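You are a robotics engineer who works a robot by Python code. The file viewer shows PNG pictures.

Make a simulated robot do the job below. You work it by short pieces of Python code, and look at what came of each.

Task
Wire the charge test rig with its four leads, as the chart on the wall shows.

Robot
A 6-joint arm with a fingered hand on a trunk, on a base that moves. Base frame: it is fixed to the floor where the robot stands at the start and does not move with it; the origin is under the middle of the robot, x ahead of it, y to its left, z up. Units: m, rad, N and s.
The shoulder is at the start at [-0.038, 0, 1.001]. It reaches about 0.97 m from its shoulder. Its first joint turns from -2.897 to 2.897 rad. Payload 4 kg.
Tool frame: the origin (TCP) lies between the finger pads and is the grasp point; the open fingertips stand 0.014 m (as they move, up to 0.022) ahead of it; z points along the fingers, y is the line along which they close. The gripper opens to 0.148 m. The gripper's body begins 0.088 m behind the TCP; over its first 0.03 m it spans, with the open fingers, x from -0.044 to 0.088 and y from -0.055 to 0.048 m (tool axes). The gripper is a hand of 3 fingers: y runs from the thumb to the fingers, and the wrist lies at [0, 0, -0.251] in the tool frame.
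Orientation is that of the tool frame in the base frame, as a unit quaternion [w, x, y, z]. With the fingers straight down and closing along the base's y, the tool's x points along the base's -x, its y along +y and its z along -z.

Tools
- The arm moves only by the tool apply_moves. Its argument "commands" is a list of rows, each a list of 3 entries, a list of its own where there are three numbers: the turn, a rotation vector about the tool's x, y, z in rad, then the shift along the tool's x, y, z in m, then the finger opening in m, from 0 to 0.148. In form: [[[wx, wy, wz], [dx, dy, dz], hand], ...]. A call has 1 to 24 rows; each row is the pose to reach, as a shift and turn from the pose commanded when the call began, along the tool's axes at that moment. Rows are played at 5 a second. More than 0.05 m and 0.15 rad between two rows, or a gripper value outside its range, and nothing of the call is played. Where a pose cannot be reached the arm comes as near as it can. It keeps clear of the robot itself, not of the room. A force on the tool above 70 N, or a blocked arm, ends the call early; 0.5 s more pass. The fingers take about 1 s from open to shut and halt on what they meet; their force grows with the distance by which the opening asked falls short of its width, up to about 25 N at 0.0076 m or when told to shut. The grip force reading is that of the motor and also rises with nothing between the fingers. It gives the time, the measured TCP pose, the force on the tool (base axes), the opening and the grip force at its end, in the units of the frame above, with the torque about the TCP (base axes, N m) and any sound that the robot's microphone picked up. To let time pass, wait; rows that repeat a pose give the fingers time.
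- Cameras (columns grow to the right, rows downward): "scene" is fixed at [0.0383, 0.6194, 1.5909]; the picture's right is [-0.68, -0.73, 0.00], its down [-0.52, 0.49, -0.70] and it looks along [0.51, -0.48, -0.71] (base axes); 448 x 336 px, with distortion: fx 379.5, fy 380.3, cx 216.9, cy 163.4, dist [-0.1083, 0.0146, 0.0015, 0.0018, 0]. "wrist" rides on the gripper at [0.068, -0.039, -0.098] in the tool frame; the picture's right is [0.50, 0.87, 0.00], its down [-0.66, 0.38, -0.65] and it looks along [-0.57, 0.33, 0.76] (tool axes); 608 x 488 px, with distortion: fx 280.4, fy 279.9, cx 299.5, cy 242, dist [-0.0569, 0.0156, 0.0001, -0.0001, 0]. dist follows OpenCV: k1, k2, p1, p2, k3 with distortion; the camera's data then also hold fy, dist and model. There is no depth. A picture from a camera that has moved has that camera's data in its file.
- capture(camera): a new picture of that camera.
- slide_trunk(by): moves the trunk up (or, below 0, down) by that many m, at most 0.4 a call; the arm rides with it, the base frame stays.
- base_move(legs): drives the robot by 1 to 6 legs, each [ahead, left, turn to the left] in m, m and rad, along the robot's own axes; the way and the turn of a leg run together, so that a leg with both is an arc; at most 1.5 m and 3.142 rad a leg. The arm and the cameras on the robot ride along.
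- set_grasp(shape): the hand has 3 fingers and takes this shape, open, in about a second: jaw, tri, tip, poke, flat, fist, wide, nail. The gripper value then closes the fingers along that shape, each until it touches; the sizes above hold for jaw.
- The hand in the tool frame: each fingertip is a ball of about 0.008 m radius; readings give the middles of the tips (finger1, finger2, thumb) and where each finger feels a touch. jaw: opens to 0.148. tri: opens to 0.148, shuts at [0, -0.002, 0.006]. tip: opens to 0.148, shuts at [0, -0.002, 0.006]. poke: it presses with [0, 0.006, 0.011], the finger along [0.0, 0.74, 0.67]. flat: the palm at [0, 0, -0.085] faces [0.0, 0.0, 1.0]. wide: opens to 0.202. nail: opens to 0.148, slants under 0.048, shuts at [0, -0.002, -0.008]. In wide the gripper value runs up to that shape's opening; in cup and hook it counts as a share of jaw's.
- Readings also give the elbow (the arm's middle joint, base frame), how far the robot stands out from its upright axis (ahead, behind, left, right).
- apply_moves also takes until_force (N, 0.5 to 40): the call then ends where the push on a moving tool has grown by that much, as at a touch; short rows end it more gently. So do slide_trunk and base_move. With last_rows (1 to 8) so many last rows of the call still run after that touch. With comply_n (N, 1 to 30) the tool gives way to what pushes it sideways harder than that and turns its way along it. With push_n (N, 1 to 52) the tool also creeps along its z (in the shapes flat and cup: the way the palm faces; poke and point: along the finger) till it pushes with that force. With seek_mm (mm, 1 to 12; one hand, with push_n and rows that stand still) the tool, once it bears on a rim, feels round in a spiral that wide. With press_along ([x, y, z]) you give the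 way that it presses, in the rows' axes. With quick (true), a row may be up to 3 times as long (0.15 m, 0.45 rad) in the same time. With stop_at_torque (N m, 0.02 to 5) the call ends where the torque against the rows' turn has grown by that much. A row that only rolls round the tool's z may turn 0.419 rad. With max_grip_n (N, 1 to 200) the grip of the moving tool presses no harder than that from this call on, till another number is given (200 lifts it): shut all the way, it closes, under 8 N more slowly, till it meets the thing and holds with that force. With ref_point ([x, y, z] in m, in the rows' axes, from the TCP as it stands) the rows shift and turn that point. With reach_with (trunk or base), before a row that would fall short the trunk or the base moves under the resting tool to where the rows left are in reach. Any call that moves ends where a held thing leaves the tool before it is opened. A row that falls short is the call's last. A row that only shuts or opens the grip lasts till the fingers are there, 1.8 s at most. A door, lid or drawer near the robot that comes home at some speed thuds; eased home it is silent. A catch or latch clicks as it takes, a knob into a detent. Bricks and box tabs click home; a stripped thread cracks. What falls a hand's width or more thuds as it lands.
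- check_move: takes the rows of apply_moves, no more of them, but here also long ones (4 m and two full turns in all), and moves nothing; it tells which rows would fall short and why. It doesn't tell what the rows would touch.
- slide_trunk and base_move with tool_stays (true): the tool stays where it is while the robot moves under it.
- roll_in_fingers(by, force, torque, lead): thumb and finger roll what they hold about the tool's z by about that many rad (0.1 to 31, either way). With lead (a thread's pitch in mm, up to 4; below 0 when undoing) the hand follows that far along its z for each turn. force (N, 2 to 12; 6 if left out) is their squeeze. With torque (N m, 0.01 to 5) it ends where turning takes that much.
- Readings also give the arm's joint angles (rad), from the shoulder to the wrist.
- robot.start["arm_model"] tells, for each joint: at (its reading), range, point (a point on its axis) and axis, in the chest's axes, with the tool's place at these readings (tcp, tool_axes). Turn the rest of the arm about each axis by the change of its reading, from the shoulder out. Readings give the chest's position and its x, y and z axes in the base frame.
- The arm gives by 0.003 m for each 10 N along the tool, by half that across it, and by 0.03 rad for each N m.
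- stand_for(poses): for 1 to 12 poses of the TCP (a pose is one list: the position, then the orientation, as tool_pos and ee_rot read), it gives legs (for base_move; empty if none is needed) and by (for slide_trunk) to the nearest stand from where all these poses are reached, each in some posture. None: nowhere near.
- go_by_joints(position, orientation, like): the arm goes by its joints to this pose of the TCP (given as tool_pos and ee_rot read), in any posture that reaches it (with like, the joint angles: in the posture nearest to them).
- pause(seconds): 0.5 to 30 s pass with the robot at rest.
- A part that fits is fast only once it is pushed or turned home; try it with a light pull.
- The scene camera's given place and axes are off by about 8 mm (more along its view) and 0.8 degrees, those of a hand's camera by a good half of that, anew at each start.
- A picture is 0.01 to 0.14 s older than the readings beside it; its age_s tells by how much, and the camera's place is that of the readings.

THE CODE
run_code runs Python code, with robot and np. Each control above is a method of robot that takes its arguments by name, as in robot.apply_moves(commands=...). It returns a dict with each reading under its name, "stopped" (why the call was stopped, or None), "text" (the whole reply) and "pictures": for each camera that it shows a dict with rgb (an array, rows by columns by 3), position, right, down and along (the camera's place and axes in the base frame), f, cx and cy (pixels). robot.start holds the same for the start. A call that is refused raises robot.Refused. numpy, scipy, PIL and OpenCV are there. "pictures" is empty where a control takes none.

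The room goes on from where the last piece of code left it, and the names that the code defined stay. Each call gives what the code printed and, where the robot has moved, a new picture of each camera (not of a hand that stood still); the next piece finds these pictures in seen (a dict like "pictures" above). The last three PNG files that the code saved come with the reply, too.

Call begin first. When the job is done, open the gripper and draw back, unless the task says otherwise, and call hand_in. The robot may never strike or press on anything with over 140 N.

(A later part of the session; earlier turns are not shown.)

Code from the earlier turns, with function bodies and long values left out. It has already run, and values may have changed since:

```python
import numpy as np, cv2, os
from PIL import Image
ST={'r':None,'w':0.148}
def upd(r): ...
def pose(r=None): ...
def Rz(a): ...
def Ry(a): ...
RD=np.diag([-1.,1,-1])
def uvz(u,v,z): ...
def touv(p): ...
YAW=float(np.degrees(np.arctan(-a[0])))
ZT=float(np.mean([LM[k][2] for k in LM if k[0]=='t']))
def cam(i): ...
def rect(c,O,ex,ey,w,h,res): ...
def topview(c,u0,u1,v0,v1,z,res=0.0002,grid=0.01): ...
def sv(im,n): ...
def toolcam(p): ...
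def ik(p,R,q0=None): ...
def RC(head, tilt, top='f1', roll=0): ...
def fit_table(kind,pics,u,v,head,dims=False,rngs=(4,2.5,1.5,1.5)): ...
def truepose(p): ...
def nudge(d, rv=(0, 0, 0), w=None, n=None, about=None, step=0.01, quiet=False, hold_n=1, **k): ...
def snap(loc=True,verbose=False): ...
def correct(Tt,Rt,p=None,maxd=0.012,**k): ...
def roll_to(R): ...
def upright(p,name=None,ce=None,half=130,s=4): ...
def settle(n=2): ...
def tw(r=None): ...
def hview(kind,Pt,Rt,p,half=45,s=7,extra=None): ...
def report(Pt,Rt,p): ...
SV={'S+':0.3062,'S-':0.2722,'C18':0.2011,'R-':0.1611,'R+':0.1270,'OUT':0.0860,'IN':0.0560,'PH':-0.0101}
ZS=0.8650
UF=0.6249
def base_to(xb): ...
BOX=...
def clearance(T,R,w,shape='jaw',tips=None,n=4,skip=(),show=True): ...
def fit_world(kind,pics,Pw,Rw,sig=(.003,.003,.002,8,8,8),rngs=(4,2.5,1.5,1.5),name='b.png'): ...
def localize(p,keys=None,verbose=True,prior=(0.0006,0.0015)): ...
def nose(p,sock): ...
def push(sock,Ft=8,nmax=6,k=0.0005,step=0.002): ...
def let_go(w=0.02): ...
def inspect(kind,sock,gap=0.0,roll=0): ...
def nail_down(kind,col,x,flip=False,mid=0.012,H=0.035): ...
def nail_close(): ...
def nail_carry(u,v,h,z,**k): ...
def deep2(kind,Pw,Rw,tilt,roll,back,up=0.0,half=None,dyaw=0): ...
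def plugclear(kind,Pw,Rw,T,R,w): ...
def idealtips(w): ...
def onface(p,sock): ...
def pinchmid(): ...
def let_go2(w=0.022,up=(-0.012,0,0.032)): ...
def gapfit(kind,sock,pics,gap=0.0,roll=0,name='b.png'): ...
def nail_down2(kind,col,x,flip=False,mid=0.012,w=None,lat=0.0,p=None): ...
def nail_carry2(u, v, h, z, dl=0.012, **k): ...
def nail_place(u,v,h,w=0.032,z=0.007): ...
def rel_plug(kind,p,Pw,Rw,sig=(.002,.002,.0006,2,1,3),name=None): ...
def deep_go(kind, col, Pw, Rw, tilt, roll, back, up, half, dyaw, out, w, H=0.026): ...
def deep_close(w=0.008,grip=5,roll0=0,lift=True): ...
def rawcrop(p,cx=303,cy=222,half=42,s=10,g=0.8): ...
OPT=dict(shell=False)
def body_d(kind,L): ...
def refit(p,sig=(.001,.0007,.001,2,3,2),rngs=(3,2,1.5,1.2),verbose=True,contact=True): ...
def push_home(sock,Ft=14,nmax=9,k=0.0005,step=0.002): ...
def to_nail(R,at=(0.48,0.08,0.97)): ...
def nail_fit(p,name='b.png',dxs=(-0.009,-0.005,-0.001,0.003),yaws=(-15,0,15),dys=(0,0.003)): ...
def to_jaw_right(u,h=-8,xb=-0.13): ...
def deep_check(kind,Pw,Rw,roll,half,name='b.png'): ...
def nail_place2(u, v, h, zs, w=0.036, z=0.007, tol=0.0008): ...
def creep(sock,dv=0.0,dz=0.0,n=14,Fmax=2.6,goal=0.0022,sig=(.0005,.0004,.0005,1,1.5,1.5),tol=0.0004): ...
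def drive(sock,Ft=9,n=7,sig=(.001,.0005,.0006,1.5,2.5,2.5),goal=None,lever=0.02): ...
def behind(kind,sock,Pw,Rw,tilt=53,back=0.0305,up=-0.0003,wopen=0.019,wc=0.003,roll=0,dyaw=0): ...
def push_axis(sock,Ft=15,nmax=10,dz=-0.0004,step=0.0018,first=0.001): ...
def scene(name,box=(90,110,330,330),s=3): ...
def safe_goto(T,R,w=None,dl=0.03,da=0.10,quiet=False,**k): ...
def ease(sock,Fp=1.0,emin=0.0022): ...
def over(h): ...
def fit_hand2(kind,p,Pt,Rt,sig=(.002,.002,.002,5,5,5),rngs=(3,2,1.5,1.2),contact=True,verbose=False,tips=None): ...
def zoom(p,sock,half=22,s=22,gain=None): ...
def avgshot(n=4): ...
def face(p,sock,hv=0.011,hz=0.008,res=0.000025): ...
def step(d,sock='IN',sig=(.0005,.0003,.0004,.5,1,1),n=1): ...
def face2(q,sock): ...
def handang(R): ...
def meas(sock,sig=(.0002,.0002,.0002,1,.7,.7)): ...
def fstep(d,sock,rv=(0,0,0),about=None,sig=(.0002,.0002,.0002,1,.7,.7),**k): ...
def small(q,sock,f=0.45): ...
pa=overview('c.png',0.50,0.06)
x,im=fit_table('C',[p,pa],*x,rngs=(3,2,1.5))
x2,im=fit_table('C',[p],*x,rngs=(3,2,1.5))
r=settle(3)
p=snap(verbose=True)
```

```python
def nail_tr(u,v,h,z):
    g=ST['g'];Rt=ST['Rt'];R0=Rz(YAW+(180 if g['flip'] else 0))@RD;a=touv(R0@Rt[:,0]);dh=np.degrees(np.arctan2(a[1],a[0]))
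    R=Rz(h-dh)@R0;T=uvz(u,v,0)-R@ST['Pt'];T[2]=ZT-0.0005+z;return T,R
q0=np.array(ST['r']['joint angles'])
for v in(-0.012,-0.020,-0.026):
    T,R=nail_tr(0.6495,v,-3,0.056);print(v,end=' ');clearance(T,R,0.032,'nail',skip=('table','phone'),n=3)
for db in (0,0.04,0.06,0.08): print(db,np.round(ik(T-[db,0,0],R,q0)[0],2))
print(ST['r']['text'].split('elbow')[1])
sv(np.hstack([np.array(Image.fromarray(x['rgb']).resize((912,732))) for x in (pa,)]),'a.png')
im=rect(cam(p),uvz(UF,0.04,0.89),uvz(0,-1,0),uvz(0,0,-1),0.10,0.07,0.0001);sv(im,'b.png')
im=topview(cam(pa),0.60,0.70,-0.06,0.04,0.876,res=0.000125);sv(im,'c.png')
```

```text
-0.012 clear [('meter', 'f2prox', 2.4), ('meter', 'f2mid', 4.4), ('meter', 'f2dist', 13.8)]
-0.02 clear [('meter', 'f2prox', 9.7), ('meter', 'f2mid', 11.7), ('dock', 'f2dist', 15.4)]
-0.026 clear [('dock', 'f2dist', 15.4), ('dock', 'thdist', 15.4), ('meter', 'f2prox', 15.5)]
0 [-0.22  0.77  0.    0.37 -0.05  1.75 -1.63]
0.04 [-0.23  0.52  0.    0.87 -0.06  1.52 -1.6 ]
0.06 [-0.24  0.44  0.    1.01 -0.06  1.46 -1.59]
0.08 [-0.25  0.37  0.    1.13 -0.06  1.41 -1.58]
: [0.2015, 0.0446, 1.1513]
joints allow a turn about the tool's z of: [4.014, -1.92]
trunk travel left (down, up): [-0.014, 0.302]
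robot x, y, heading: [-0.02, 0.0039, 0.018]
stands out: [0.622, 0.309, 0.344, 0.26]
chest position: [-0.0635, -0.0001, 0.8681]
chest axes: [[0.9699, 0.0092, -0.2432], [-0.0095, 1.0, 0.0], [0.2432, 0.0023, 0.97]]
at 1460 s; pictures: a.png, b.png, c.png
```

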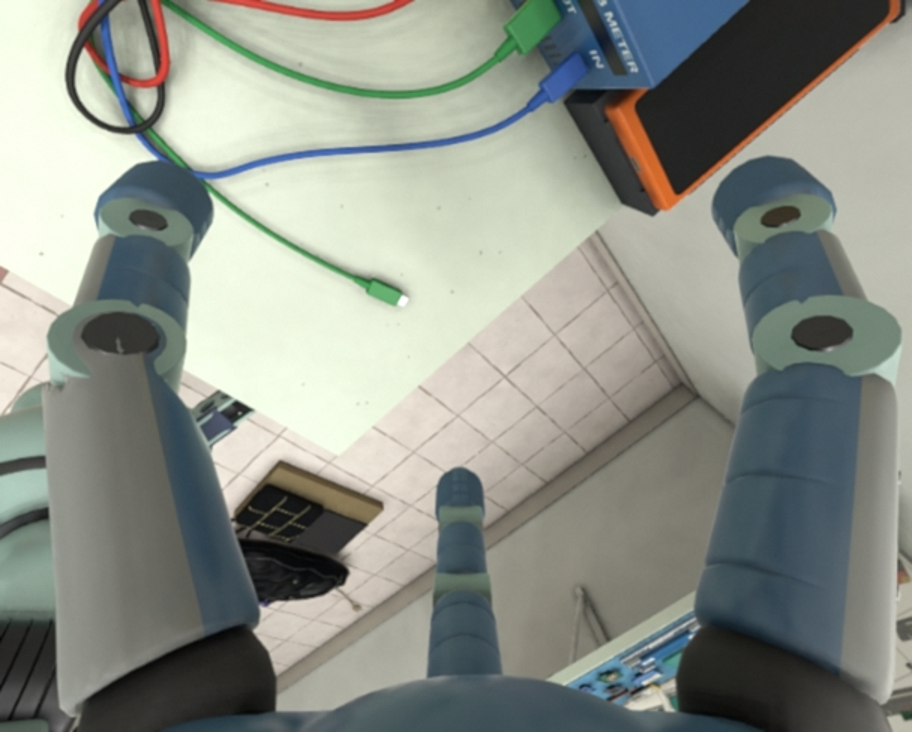

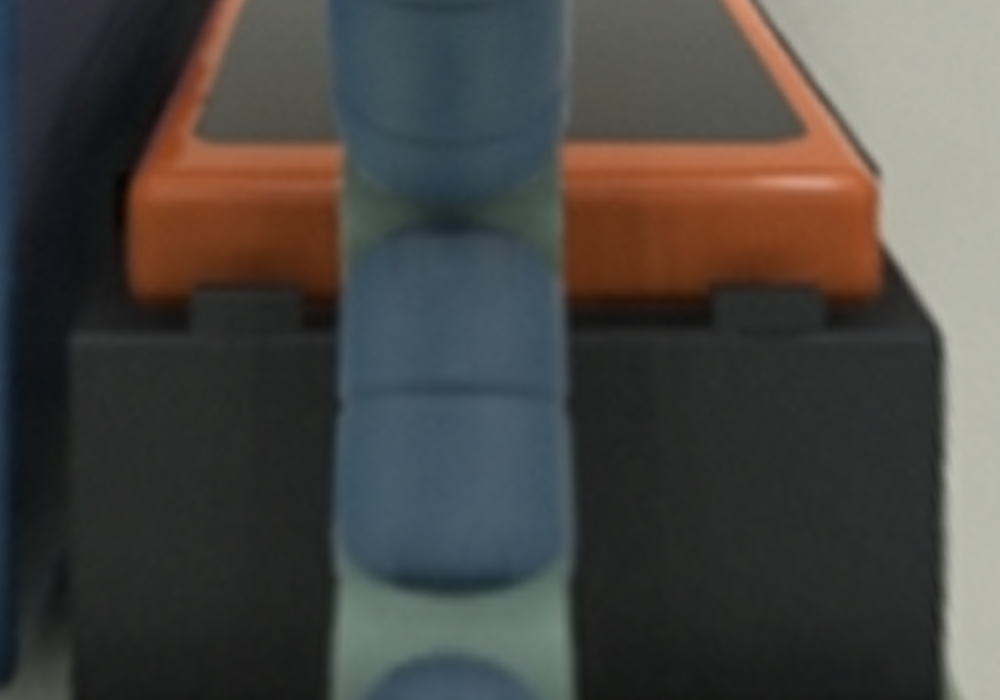

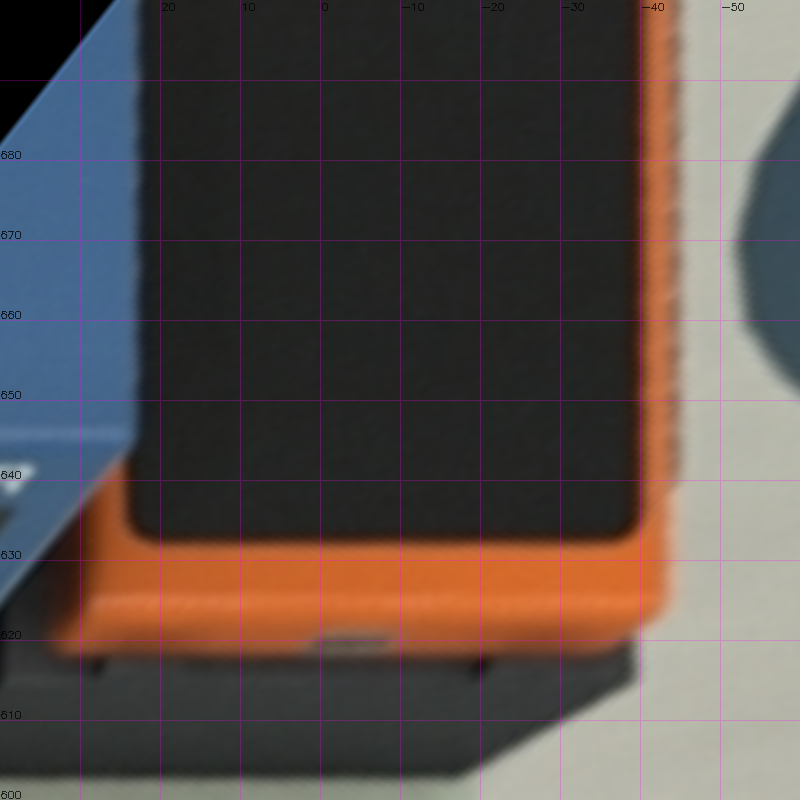

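```python
BOX['phone']=((0.6249,0.77),(-0.048,0.027),(ZT,0.8725))
r=nail_carry2(0.565,-0.022,-25,0.066,quiet=True)
d=0.04-ST['r']['robot x, y, heading'][0]
r=upd(robot.base_move(legs=[[float(d),0,0]],tool_stays=True,until_force=8));print(r['robot x, y, heading'],r['stopped'],r['joint angles'])
r=nail_carry2(0.61,-0.032,-12,0.068,quiet=True);print(r['gripper_width'],r['finger_force'],np.round(touv(r['wrist_force']),1))
r=nail_carry2(0.660,-0.036,-3,0.068,quiet=True);r=settle(3);print(r['gripper_width'],r['finger_force'],np.round(touv(r['mean force']),1),r['joint angles'])
p=snap(verbose=True);im=refit(p,sig=(.002,.001,.001,4,4,5),contact=False);sv(np.ascontiguousarray(hview('C',ST['Pt'],ST['Rt'],p,half=60,s=5)),'b.png')
```

```text
clear [('meter', 'f2prox', 36.9), ('phone', 'f2mid', 37.0)]
[0.0371, 0.0003, 0.01] None [-0.258, 0.182, 0.0, 1.403, -0.059, 1.319, -1.189]
clear [('phone', 'f2dist', 18.3), ('phone', 'f2mid', 22.3)]
0.0172 4.0 [ 0.7 -0.1 -0.2]
clear [('phone', 'f1dist', 14.9), ('phone', 'f2dist', 14.9)]
0.0172 3.4 [-0.1 -0.1 -0.1] [-0.222, 0.473, 0.0, 0.913, -0.056, 1.513, -1.611]
fit2 n 122 score 0.44 x [-0.9 -0.9  1.5] [-0.   1.2  1.3] sd [0.44 0.34 0.61] [1.4 0.7 0.4] tip d [6.7 8.7 5.9]
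plug front uvz [ 0.6577 -0.037   0.8924] head/pitch(down+)/roll [-2.   2.7 -4.2] 
 tips in plug frame mm [[-25.8, 12.0, 2.8], [0.7, 14.0, 4.2], [-10.9, -11.2, 1.5]]
at 1466 s; pictures: scene, wrist, b.png
```

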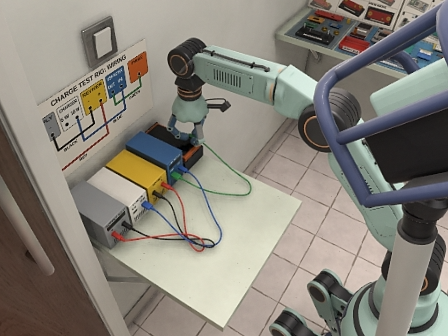

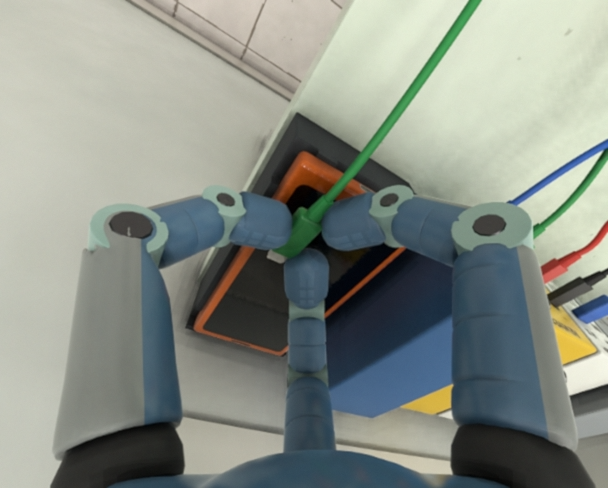

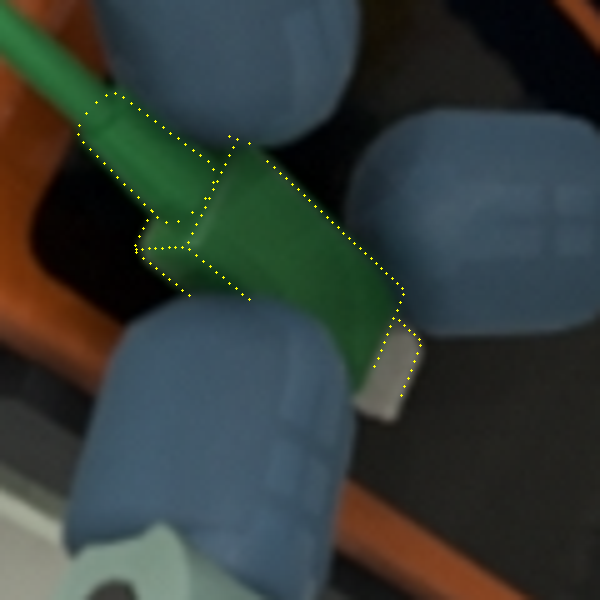

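```python
def redepth(p,zt=0.0046):
    c=toolcam(p)['position'];b=ST['Pt']-ST['Rt'][:,0]*0.012;ray=(b-c)/np.linalg.norm(b-c)
    z=((np.array(p['tips'])-ST['Pt'])@ST['Rt'])[:,2].mean();s=(z-zt)/(ray@ST['Rt'][:,2]);ST['Pt']=ST['Pt']+ray*s;report(ST['Pt'],ST['Rt'],p)
redepth(p)
r=nail_carry2(0.6475,-0.021,-5,0.060,quiet=True,dl=0.006);r=settle(3);p=snap(verbose=True);report(ST['Pt'],ST['Rt'],p)
sv(topview(cam(p),0.58,0.70,-0.06,0.04,0.8725,res=0.000125),'a.png')
```

```text
plug front uvz [ 0.659  -0.0362  0.8905] head/pitch(down+)/roll [-2.   2.7 -4.2] 
 tips in plug frame mm [[-27.3, 11.0, 4.6], [-0.7, 13.0, 5.9], [-12.3, -12.2, 3.3]]
clear [('phone', 'f2dist', 6.9), ('phone', 'thdist', 6.9)]
plug front uvz [ 0.6477 -0.0193  0.884 ] head/pitch(down+)/roll [-4.8  2.6 -4.4] 
 tips in plug frame mm [[-27.3, 11.0, 4.6], [-0.7, 13.0, 5.9], [-12.3, -12.2, 3.3]]
at 1468 s; pictures: scene, wrist, a.png
```

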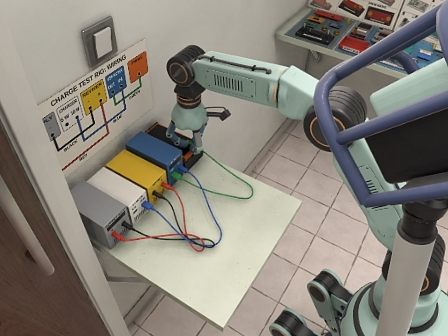

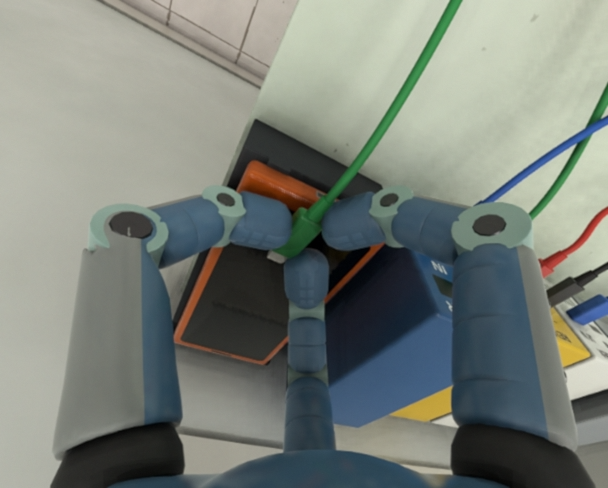

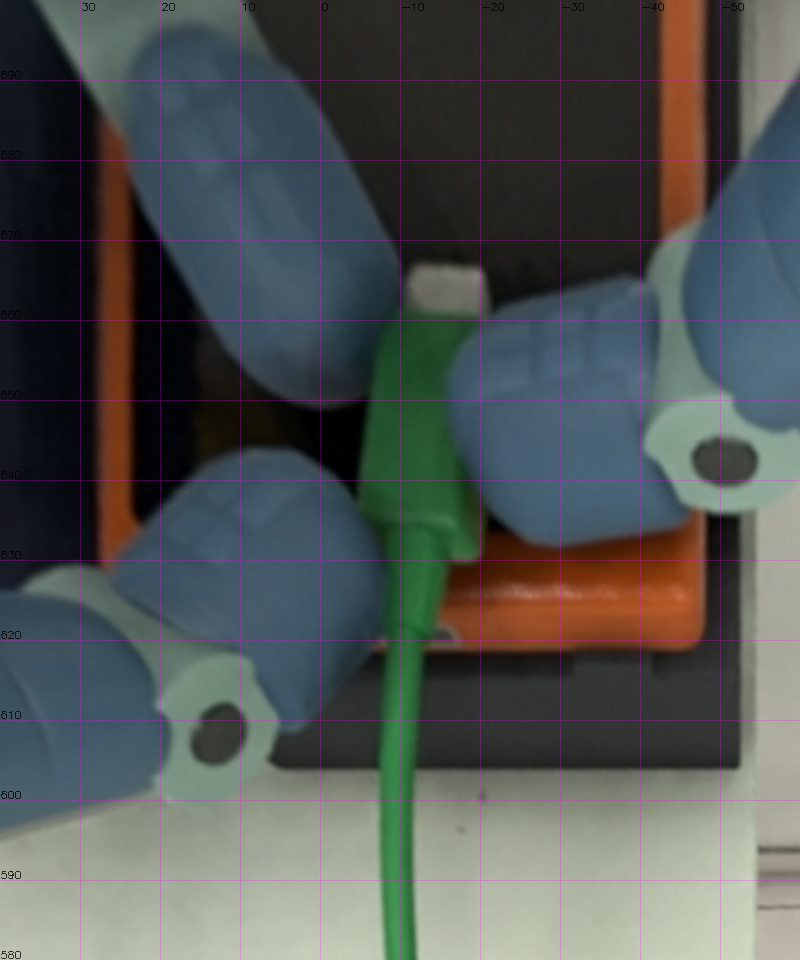

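```python
r=nudge((0,0,-0.011),step=0.001,until_force=1.2,hold_n=0,quiet=True);r=settle(2);print(np.round(touv(r['mean force']),1),r.get('touch'));tw();p0=snap();report(ST['Pt'],ST['Rt'],p0)
o,R=truepose(p0);Pw=o+R@ST['Pt'];Rw=R@ST['Rt']
r=nudge((0,0,0.0003),w=0.0235,n=1,hold_n=5,quiet=True);r=settle(3);print(np.round(touv(r['mean force']),1),r.get('touch'),r['gripper_width']);tw();p1=snap()
sv(np.hstack([topview(cam(x),0.60,0.68,-0.05,0.02,0.876,res=0.000125) for x in (p0,p1)]),'a.png')
```

```text
t 1471.0 uvz [ 0.6367 -0.0138  0.8716] F [ 0.2 -0.6  1.6] w 0.0173 ff 3.3 {'touch': [[0.0102, 0.0024, -0.0073], [-0.0116, 0.0004, -0.0051], [-0.0007, -0.0107, -0.0073]], 'stopped in row 10': "the force on the tool changed by as much as was asked; the commanded pose now lies on the row's line, as far along as the tool got"} STOP:stopped in row 10: the force on the tool changed by as much as was asked; the commanded pose now lies on the row's line, as far along as the tool got
[-0.2  0.3  0.5] [[0.0109, 0.0027, -0.0066], [-0.0112, 0.0001, -0.0058], [-0.0004, -0.0107, -0.0062]]
   tips z-ZT [60.6 60.6 60.5] f1-f2 gap 26.7 tool [[13.5, 7.2, -9.2], [-13.2, 7.7, -9.1], [0.0, -16.9, -8.9]]
plug front uvz [ 0.6492 -0.0199  0.8753] head/pitch(down+)/roll [-4.8  2.6 -4.4] 
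 tips in plug frame mm [[-27.3, 11.0, 4.6], [-0.7, 13.0, 5.9], [-12.3, -12.2, 3.3]]
[-0.1 -0.2  0. ] None 0.0234
   tips z-ZT [60.7 60.9 61.4] f1-f2 gap 34.3 tool [[17.1, 10.0, -8.2], [-17.2, 10.0, -8.3], [0.3, -19.1, -8.7]]
at 1474 s; pictures: scene, wrist, a.png
```

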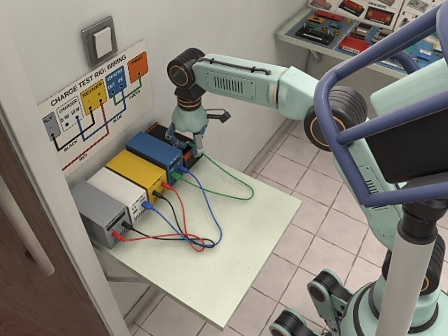

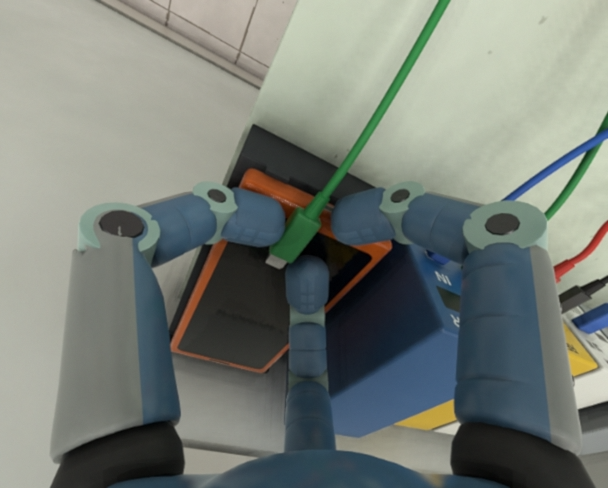

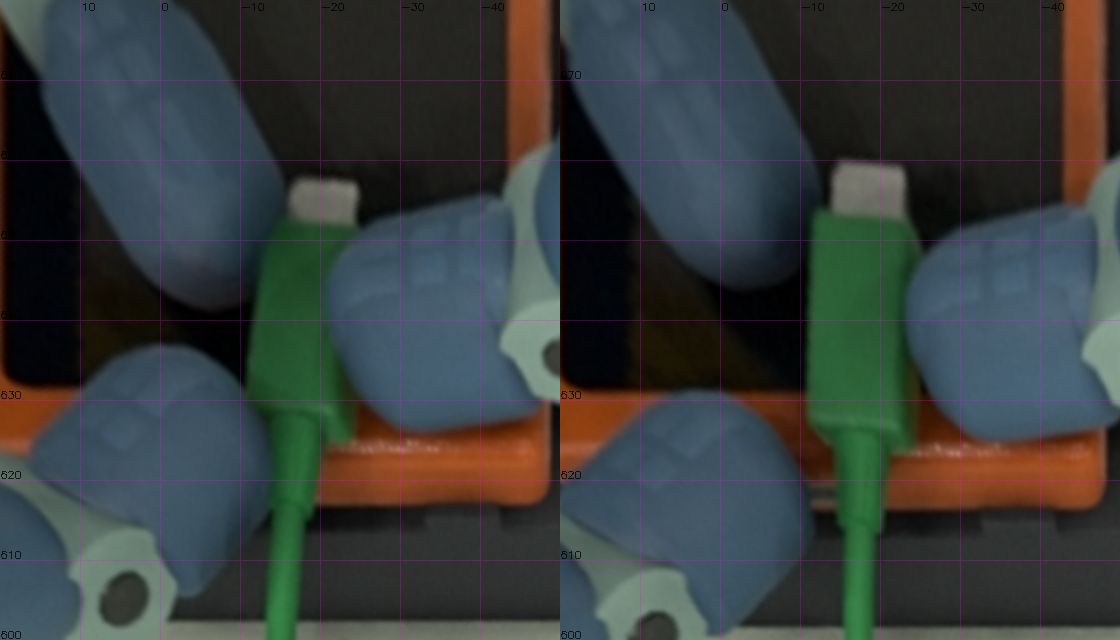

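```python
OPT['shell']=True
for pit in (-6,-14):
    P2,R2=fit_world('C',[p1],uvz(0.648,-0.0195,0.8757+0.023*np.sin(np.radians(-pit))),Rz(YAW-1)@Ry(pit),sig=(.001,.001,.001,3,5,3),name='b.png')
r=upd(robot.pause(seconds=3));p2=snap();P3,R3=fit_world('C',[p2],P2,R2,sig=(.001,.001,.001,3,5,3),name='c.png')
print('rear',touv(P3-R3[:,0]*0.0233));print(np.round((np.array(p2['tips'])@truepose(p2)[1].T+truepose(p2)[0]-P3)@R3*1000,1))
```

```text
fit n 102 rms 0.36 x [-0.0008  0.0001  0.0023 -2.8661 -0.6737 -3.429 ] sd [0.0003 0.0002 0.0005 1.6901 0.8645 0.4051]
front [ 0.6469 -0.0201  0.8804] head/pitch/roll [-4.4 -6.7 -2.5]
fit n 102 rms 0.36 x [-0.0013 -0.0001  0.0015 -3.144   7.8928 -2.8745] sd [0.0002 0.0002 0.0005 1.667  0.8362 0.3677]
front [ 0.6466 -0.0202  0.8808] head/pitch/roll [-4.1 -6.2 -2.6]
fit n 101 rms 0.34 x [-0.0005 -0.0005  0.001  -0.6962  1.2805  0.6486] sd [0.0002 0.0002 0.0005 1.6406 0.7794 0.3775]
front [ 0.646  -0.0205  0.8815] head/pitch/roll [-3.5 -4.9 -3.4]
rear [ 0.6228 -0.0191  0.8795]
[[-29.1  16.    2.2]
 [  5.   17.4  -0.4]
 [-11.2 -12.4  -0.3]]
at 1477 s; pictures: scene, wrist, b.png, c.png
```

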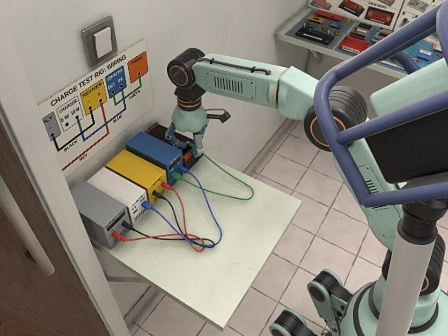

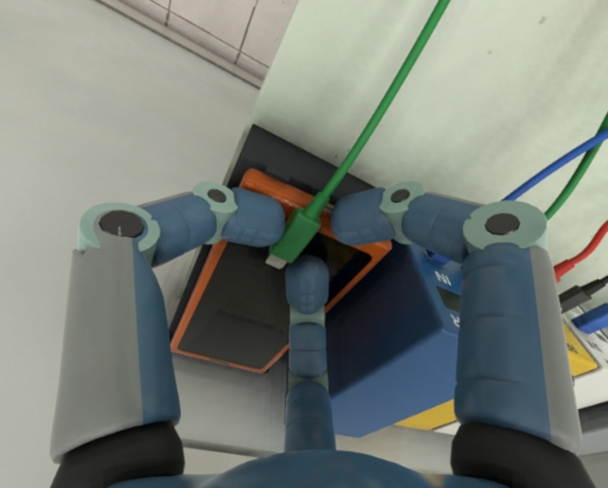

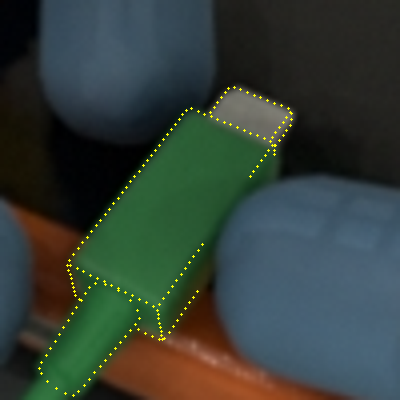

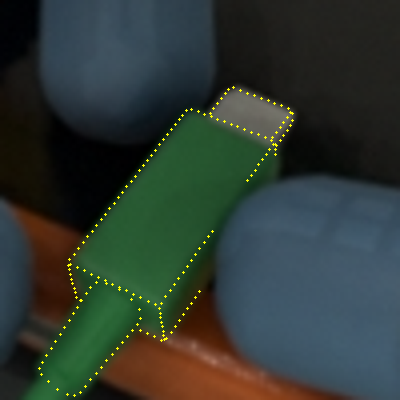

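```python
r=nudge((0,-0.0007,0),w=0.031,n=2,hold_n=5,quiet=True);r=settle(3);p3=snap()
r=nudge((0,0,0.012),n=6,hold_n=3,quiet=True);p4=snap()
r=nudge((0,0,0.030),n=6,hold_n=3,quiet=True);r=upd(robot.pause(seconds=2));p5=snap(verbose=True)
sv(np.hstack([topview(cam(x),0.60,0.68,-0.05,0.02,0.876,res=0.00016) for x in (p2,p3,p4,p5)]),'a.png')
```

```text
at 1486 s; pictures: scene, wrist, a.png
```

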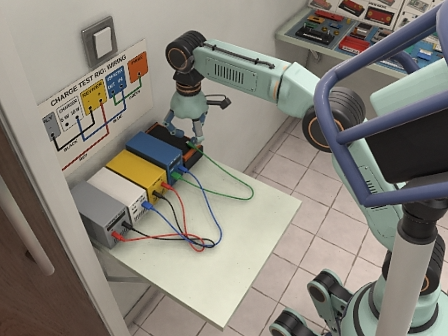

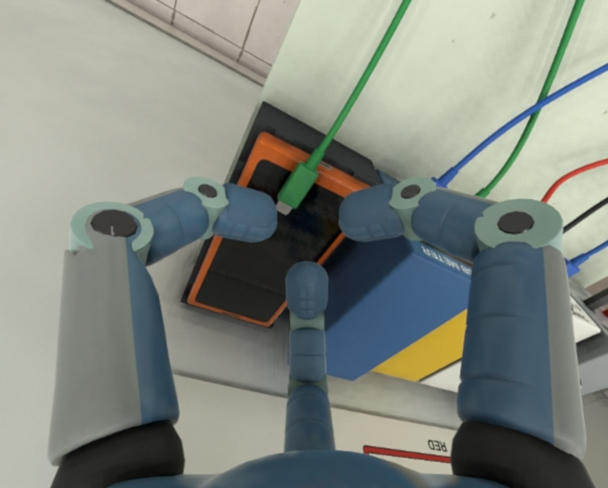

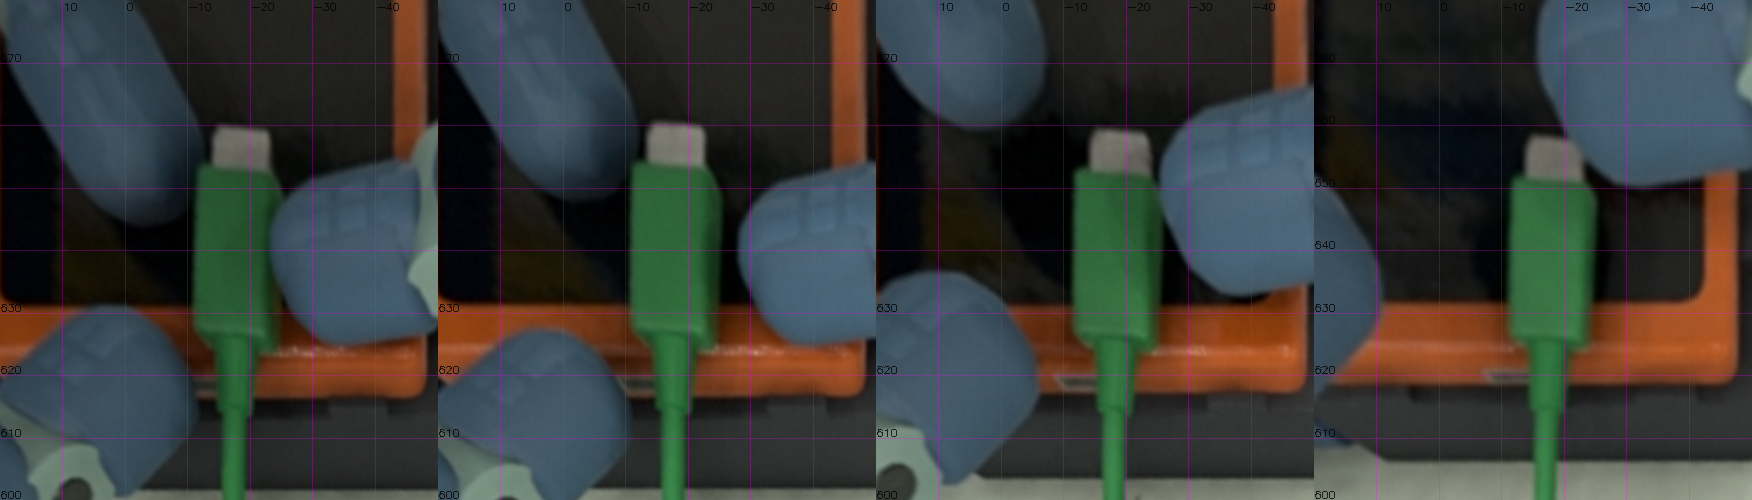

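```python
r=nudge((-0.02,0,0.04),hold_n=0,quiet=True);r=nudge((-0.07,0,0.01),step=0.02,hold_n=0,quiet=True)
r=upd(robot.set_grasp(shape='jaw'));ST['w']=0.148
r=nudge((0,0,0),w=0.05,n=1,hold_n=4,max_grip_n=200,quiet=True)
roll_to(RC(0,0,'f1'));base_to(-0.04)
safe_goto(uvz(0.57,-0.018,0.945),RC(0,22,'f1'),0.05,quiet=True);base_to(-0.14);settle(2);pA=snap(verbose=True);print(ST['r']['joint angles'])
safe_goto(uvz(0.585,-0.018,0.93),RC(0,42,'f1'),0.05,quiet=True);base_to(-0.235);settle(2);pB=snap(verbose=True);print(ST['r']['joint angles'])
P2,R2=fit_world('C',[pA,pB],uvz(0.648,-0.0185,0.8785),Rz(YAW-2)@Ry(-7),sig=(.002,.002,.002,3,5,4),name='b.png');print('rear',touv(P2-R2[:,0]*0.0233))
sv(upright(pB,ce=uvz(0.625,-0.018,0.875),half=80,s=5),'a.png')
```

```text
t 1495.2 uvz [ 0.5447 -0.0144  0.9654] F [-0.6  0.  -0.4] w 0.0488 ff 0.1 {} 
[-0.269, 0.143, 0.0, 1.237, -0.068, 1.529, 1.082]
base [-0.0404, 0.001, 0.008] None
base [-0.1366, 0.0004, 0.008] None
loc face 0 specks 2 median px 0.16 dx [ 0.4 -0.3  0.2 -0.8 -0.1 -0.1]
[-0.176, 0.508, 0.0, 0.728, -0.016, 1.279, 0.974]
base [-0.2336, 0.0007, 0.008] None
loc face 6 specks 0 median px 0.15 dx [ 0.2 -0.6 -0.6 -0.3 -0.3  0.7]
[-0.136, 0.688, 0.0, 0.565, 0.056, 0.923, 0.913]
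fit n 243 rms 0.34 x [-0.0005  0.      0.0037  5.6074  0.2806 -3.3742] sd [0.0002 0.0002 0.0005 1.7269 0.957  0.4253]
front [ 0.647  -0.0191  0.882 ] head/pitch/roll [-5.4 -6.5  6. ]
rear [ 0.6239 -0.017   0.8793]
at 1507 s; pictures: scene, wrist, b.png, a.png
```

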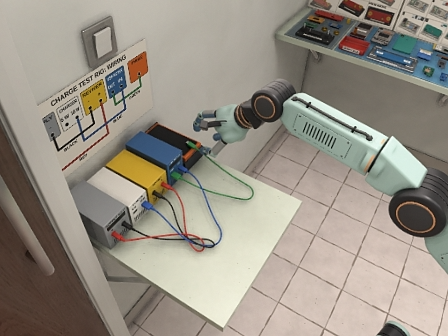

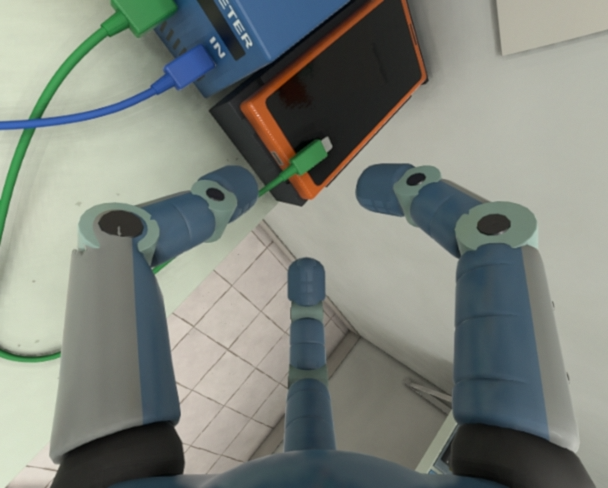

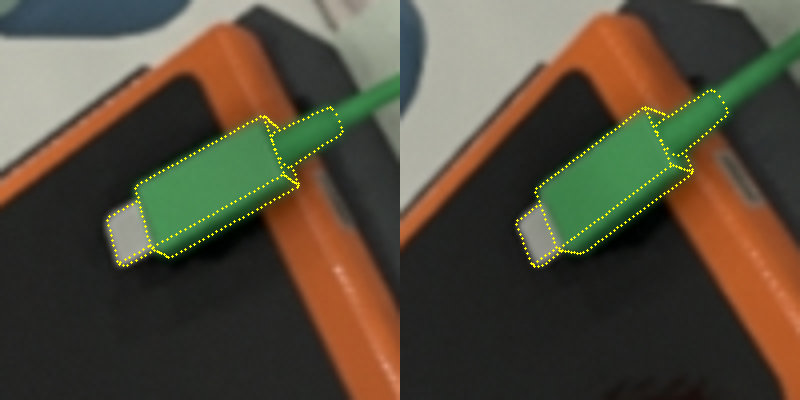

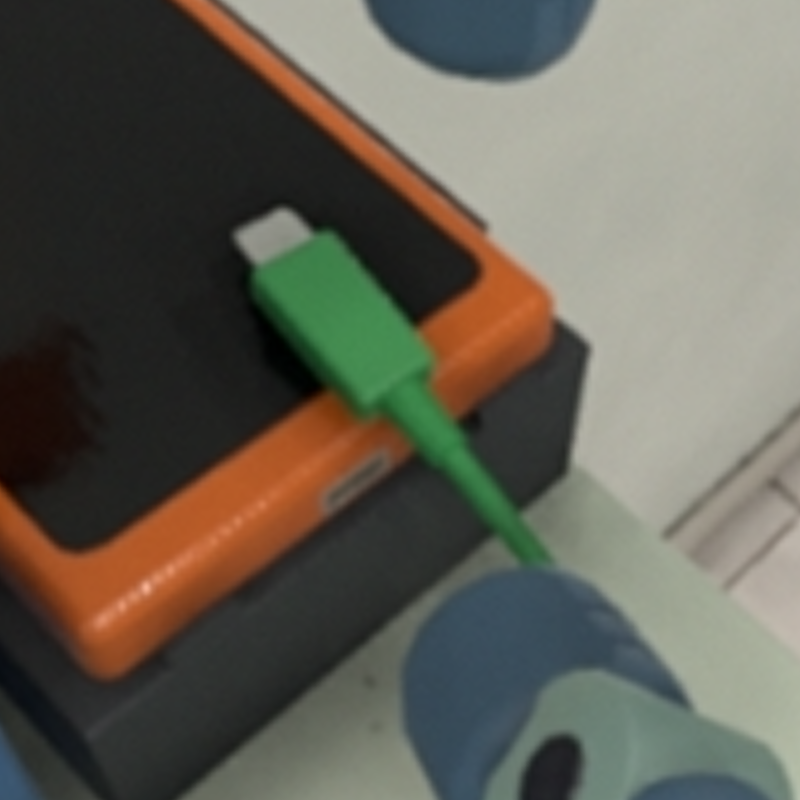

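```python
def onphone(p,P,R,zr=0.8758):
    b=P-R[:,0]*0.0233;c=cam(p)['position'];ray=b-c;return P+ray*(zr-b[2])/ray[2]
Pw=onphone(pB,P2,R2);Rw=Rz(YAW-4.5)@Ry(-6.5);print(touv(Pw),touv(Pw-Rw[:,0]*0.0233))
T,R,U=deep2('C',Pw,Rw,53,0,0.0315,0.0022,0.0025,0);print(touv(T),handang(R))
for w in (0.014,0.004): clearance(T,R,w,n=4)
q0=np.array(ST['r']['joint angles'])
Ti,Ri,_=deep2('C',uvz(UF,SV['PH'],ZS),Rz(YAW),58,0,0.030,0.0022,0.0025,0);clearance(Ti,Ri,0.002,n=4)
for db in (0,0.02,0.04,0.06,0.08): print(db,np.round(ik(T+[db,0,0],R,q0)[0],2),np.round(ik(Ti+[db,0,0],Ri,q0)[0],2))
```

```text
[ 0.6487 -0.0207  0.8785] [ 0.6257 -0.0189  0.8758]
[ 0.6151 -0.018   0.8831] [-4.5 -9.5  0. ]
clear [('phone', 'thdist', -0.7), ('phone', 'thnail', -0.5), ('phone', 'f2nail', 0.7), ('phone', 'f2dist', 1.4)]
clear [('phone', 'thdist', -0.9), ('phone', 'f2dist', 0.3), ('phone', 'f2nail', 1.6), ('phone', 'thnail', 1.6)]
clear [('phone', 'f1nail', 14.0), ('phone', 'f1dist', 14.6), ('dock', 'f2nail', 16.0), ('dock', 'thnail', 16.0)]
0 [-0.16  0.59  0.    1.06 -0.07  0.21  1.08] [-0.14  0.53  0.    1.18  0.37  0.19  0.6 ]
0.02 [-0.15  0.67  0.    0.92 -0.03  0.28  1.04] [-0.13  0.6   0.    1.06  0.31  0.25  0.66]
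0.04 [-0.15  0.76  0.    0.74 -0.01  0.36  1.02] [-0.13  0.67  0.    0.91  0.26  0.31  0.72]
0.06 [-0.14  0.89  0.    0.47 -0.    0.5   1.01] [-0.12  0.76  0.    0.74  0.21  0.4   0.76]
0.08 [-0.14  1.03  0.    0.21  0.01  0.6   1.  ] [-0.12  0.9   0.    0.46  0.17  0.54  0.81]
at 1507 s; pictures: none, as the robot has not moved
```

```python
BK=0.0326
safe_goto(uvz(0.592,-0.017,0.92),RC(-4,56,'f1'),0.04,quiet=True);base_to(-0.262)
T,R,U=deep2('C',Pw,Rw,53,0,BK,0.0022,0.0025,0);up=np.array([0,0,1.])
safe_goto(T+up*0.020+uvz(-0.004,0,0),R,0.026,dl=0.008,da=0.05,quiet=True);settle(3);p=avgshot(2);localize(p);print(ST['r']['joint angles'])
P3,R3=fit_world('C',[p],Pw,Rw,sig=(.002,.002,.0004,3,3,3),name='b.png');P3=onphone(p,P3,R3);print(touv(P3),touv(P3-R3[:,0]*0.0233))
sv(upright(p,ce=uvz(0.62,-0.018,0.875),half=80,s=5),'a.png')
```

```text
base [-0.2619, -0.0018, 0.005] None
loc face 8 specks 0 median px 0.31 dx [ 0.3 -0.1  0.6  0.7 -1.1  0. ]
[-0.152, 0.672, 0.0, 0.848, -0.045, 0.337, 1.056]
fit n 90 rms 0.35 x [ 0.0001 -0.0008  0.0002 -0.3316 -2.713   0.7538] sd [0.0003 0.0002 0.0004 1.9263 0.7965 0.4906]
front [ 0.6487 -0.0213  0.8792] head/pitch/roll [-3.7 -9.2 -0.4]
[ 0.6484 -0.0211  0.8795] [ 0.6255 -0.0196  0.8758]
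at 1512 s; pictures: scene, wrist, b.png, a.png
```

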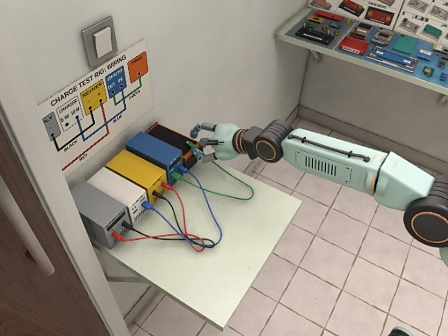

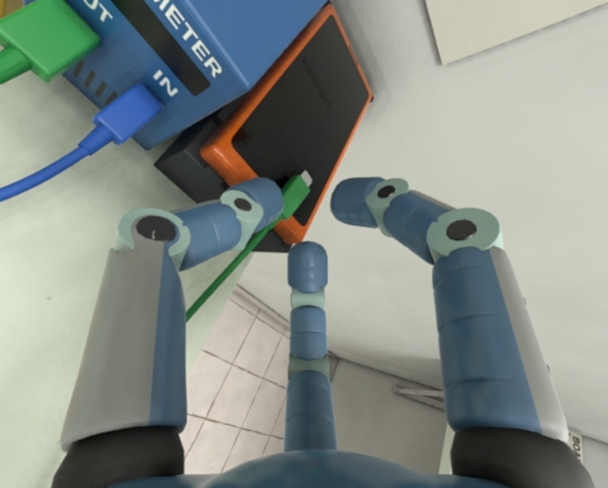

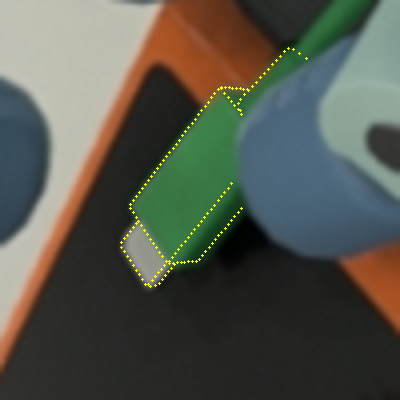

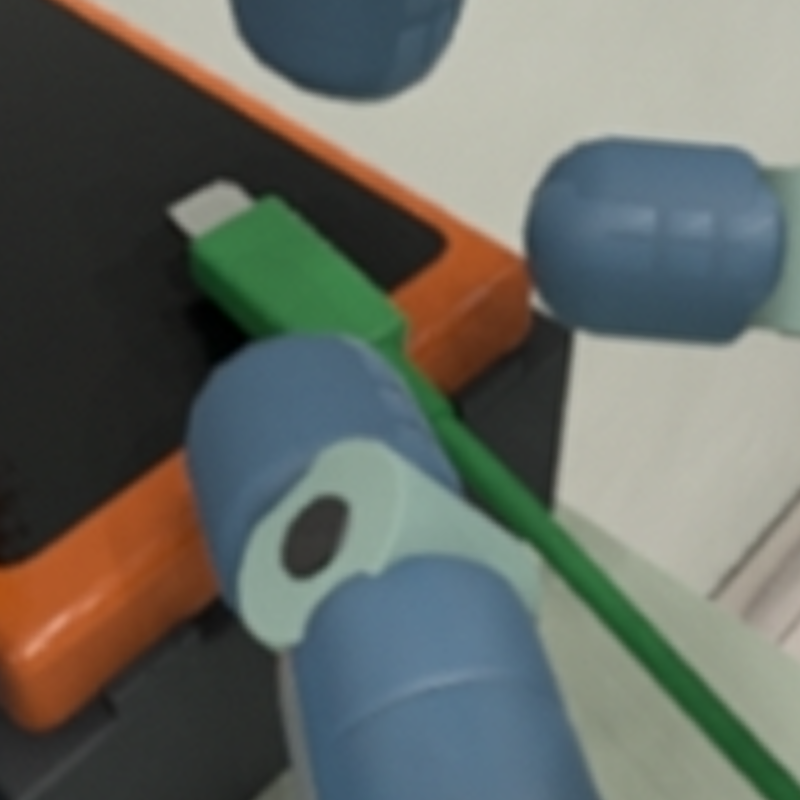

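```python
Rw=Rz(YAW-4.2)@Ry(-8.5);Pw=P3-R3[:,0]*0.0233+Rw[:,0]*0.0233
T,R,U=deep2('C',Pw,Rw,51,0,BK,0.0022,0.0025,0)
correct(T+up*0.008+uvz(-0.002,0,0),R,p,maxd=0.02,quiet=True,step=0.003);r=nudge((0,0,0),w=0.018,n=1,hold_n=4,quiet=True);p=snap(verbose=True)
correct(T+uvz(-0.001,0,0),R,p,maxd=0.02,quiet=True,step=0.002);r=nudge((0,0,0),w=0.014,n=1,hold_n=4,quiet=True);print(np.round(touv(r['mean force']),1),r.get('touch'),r['gripper_width']);tw()
p=avgshot(2);localize(p)
P4,R4=fit_world('C',[p],Pw,Rw,sig=(.002,.002,.0004,3,2,3),name='b.png');P4=onphone(p,P4,R4);print(touv(P4),touv(P4-R4[:,0]*0.0233))
o,Rr=truepose(p);print('closed tips',np.round((o+idealtips(0.005)@Rr.T-P4)@R4*1000,1).tolist(),'\nnow',np.round((o+np.array(p['tips'])@Rr.T-P4)@R4*1000,1).tolist())
sv(upright(p,half=80,s=5),'a.png')
```

```text
corr mm [ -0.4  -0.1 -12.9] deg [-0.1  0.3  0.6]
loc face 6 specks 0 median px 0.2 dx [ 0.5 -0.3  0.8  0.3 -1.  -0.1]
corr mm [ 1.2 -1.  -9.2] deg [ 0.2 -0.3 -0. ]
[ 0.1 -0.   0.3] [None, None, [0.0052, -0.0171, 0.0157]] 0.0136
   tips z-ZT [72.5 54.  53.5] f1-f2 gap 25.5 tool [[13.3, 7.0, 5.9], [-12.2, 7.9, 5.6], [0.2, -14.9, 5.4]]
loc face 5 specks 0 median px 0.23 dx [ 0.1  0.1 -0.1  0.3 -0.4 -0. ]
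fit n 93 rms 0.34 x [-0.001   0.0019 -0.0003 -1.5363  8.1984  3.5009] sd [0.0003 0.0002 0.0004 1.5078 0.4942 0.4387]
front [ 0.6478 -0.0186  0.877 ] head/pitch/roll [-0.8 -0.2 -1.8]
[ 0.6487 -0.0195  0.8759] [ 0.6254 -0.0192  0.8758]
closed tips [[-25.4, -1.3, 13.3], [-34.0, -9.4, -0.5], [-32.9, 8.7, 0.1]] 
now [[-22.8, -1.0, 17.0], [-34.8, -13.2, -1.9], [-33.7, 12.7, -1.5]]
at 1519 s; pictures: scene, wrist, b.png, a.png
```

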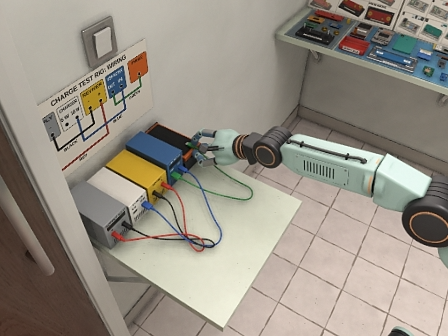

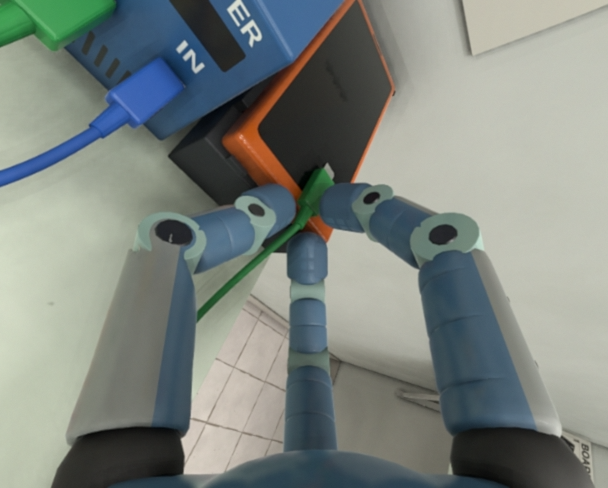

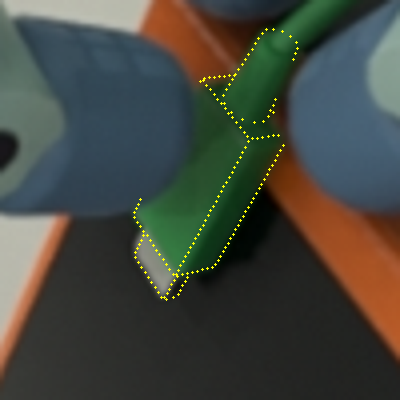

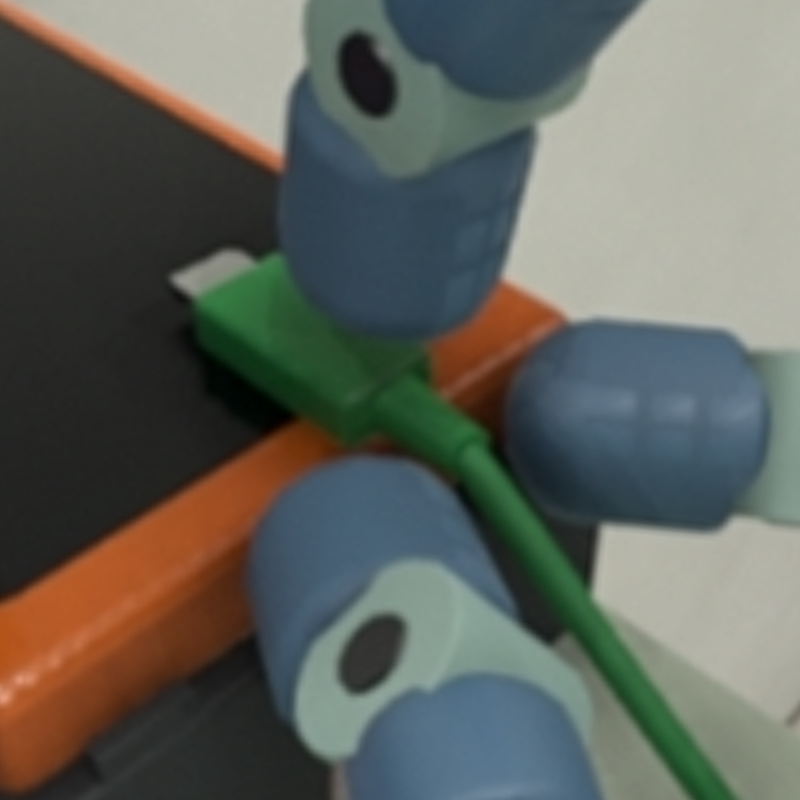

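```python
r=nudge((-0.0005,0,0),w=0.0105,n=1,hold_n=4,quiet=True);print(r.get('touch'),r['gripper_width'])
Pc=P4-R4[:,0]*0.0335;off=pose()[0]-truepose(p)[0]
r=nudge((0.001,0,0.0003),rv=(0,5,3.5),about=Pc+off,n=4,hold_n=3,quiet=True);print(np.round(touv(r['mean force']),1),r.get('touch'))
def look4(P,R):
    p=avgshot(2);localize(p,verbose=False);P,R=fit_world('C',[p],P,R,sig=(.002,.002,.0004,3,4,3),name='b.png');P=onphone(p,P,R);o,Rr=truepose(p)
    L=(o+idealtips(0.005)@Rr.T-P)@R*1000;print('rear',touv(P-R[:,0]*0.0233),'closed tips',np.round(L,1).tolist(),'\nnow',np.round((o+np.array(p['tips'])@Rr.T-P)@R*1000,1).tolist(),handang(Rr));return p,P,R,(L[1]+L[2])/2
p,P4,R4,m=look4(P4,R4);sv(upright(p,half=80,s=5),'a.png')
```

```text
None 0.0085
[0.  0.1 0. ] None
fit n 73 rms 0.24 x [-0.0003 -0.0007 -0.      0.1756  2.3417 -4.0325] sd [0.0004 0.0002 0.0004 2.215  0.6919 0.4632]
front [ 0.6484 -0.0211  0.8754] head/pitch/roll [-4.9  2.  -1.7]
rear [ 0.6256 -0.0195  0.8758] closed tips [[-26.4, -0.7, 11.7], [-34.3, -10.0, -1.7], [-35.6, 8.1, -1.3]] 
now [[-26.2, -1.0, 11.8], [-34.3, -8.8, 0.1], [-35.6, 8.4, -1.8]] [-0.8 -4.8 -0.1]
at 1522 s; pictures: scene, wrist, b.png, a.png
```

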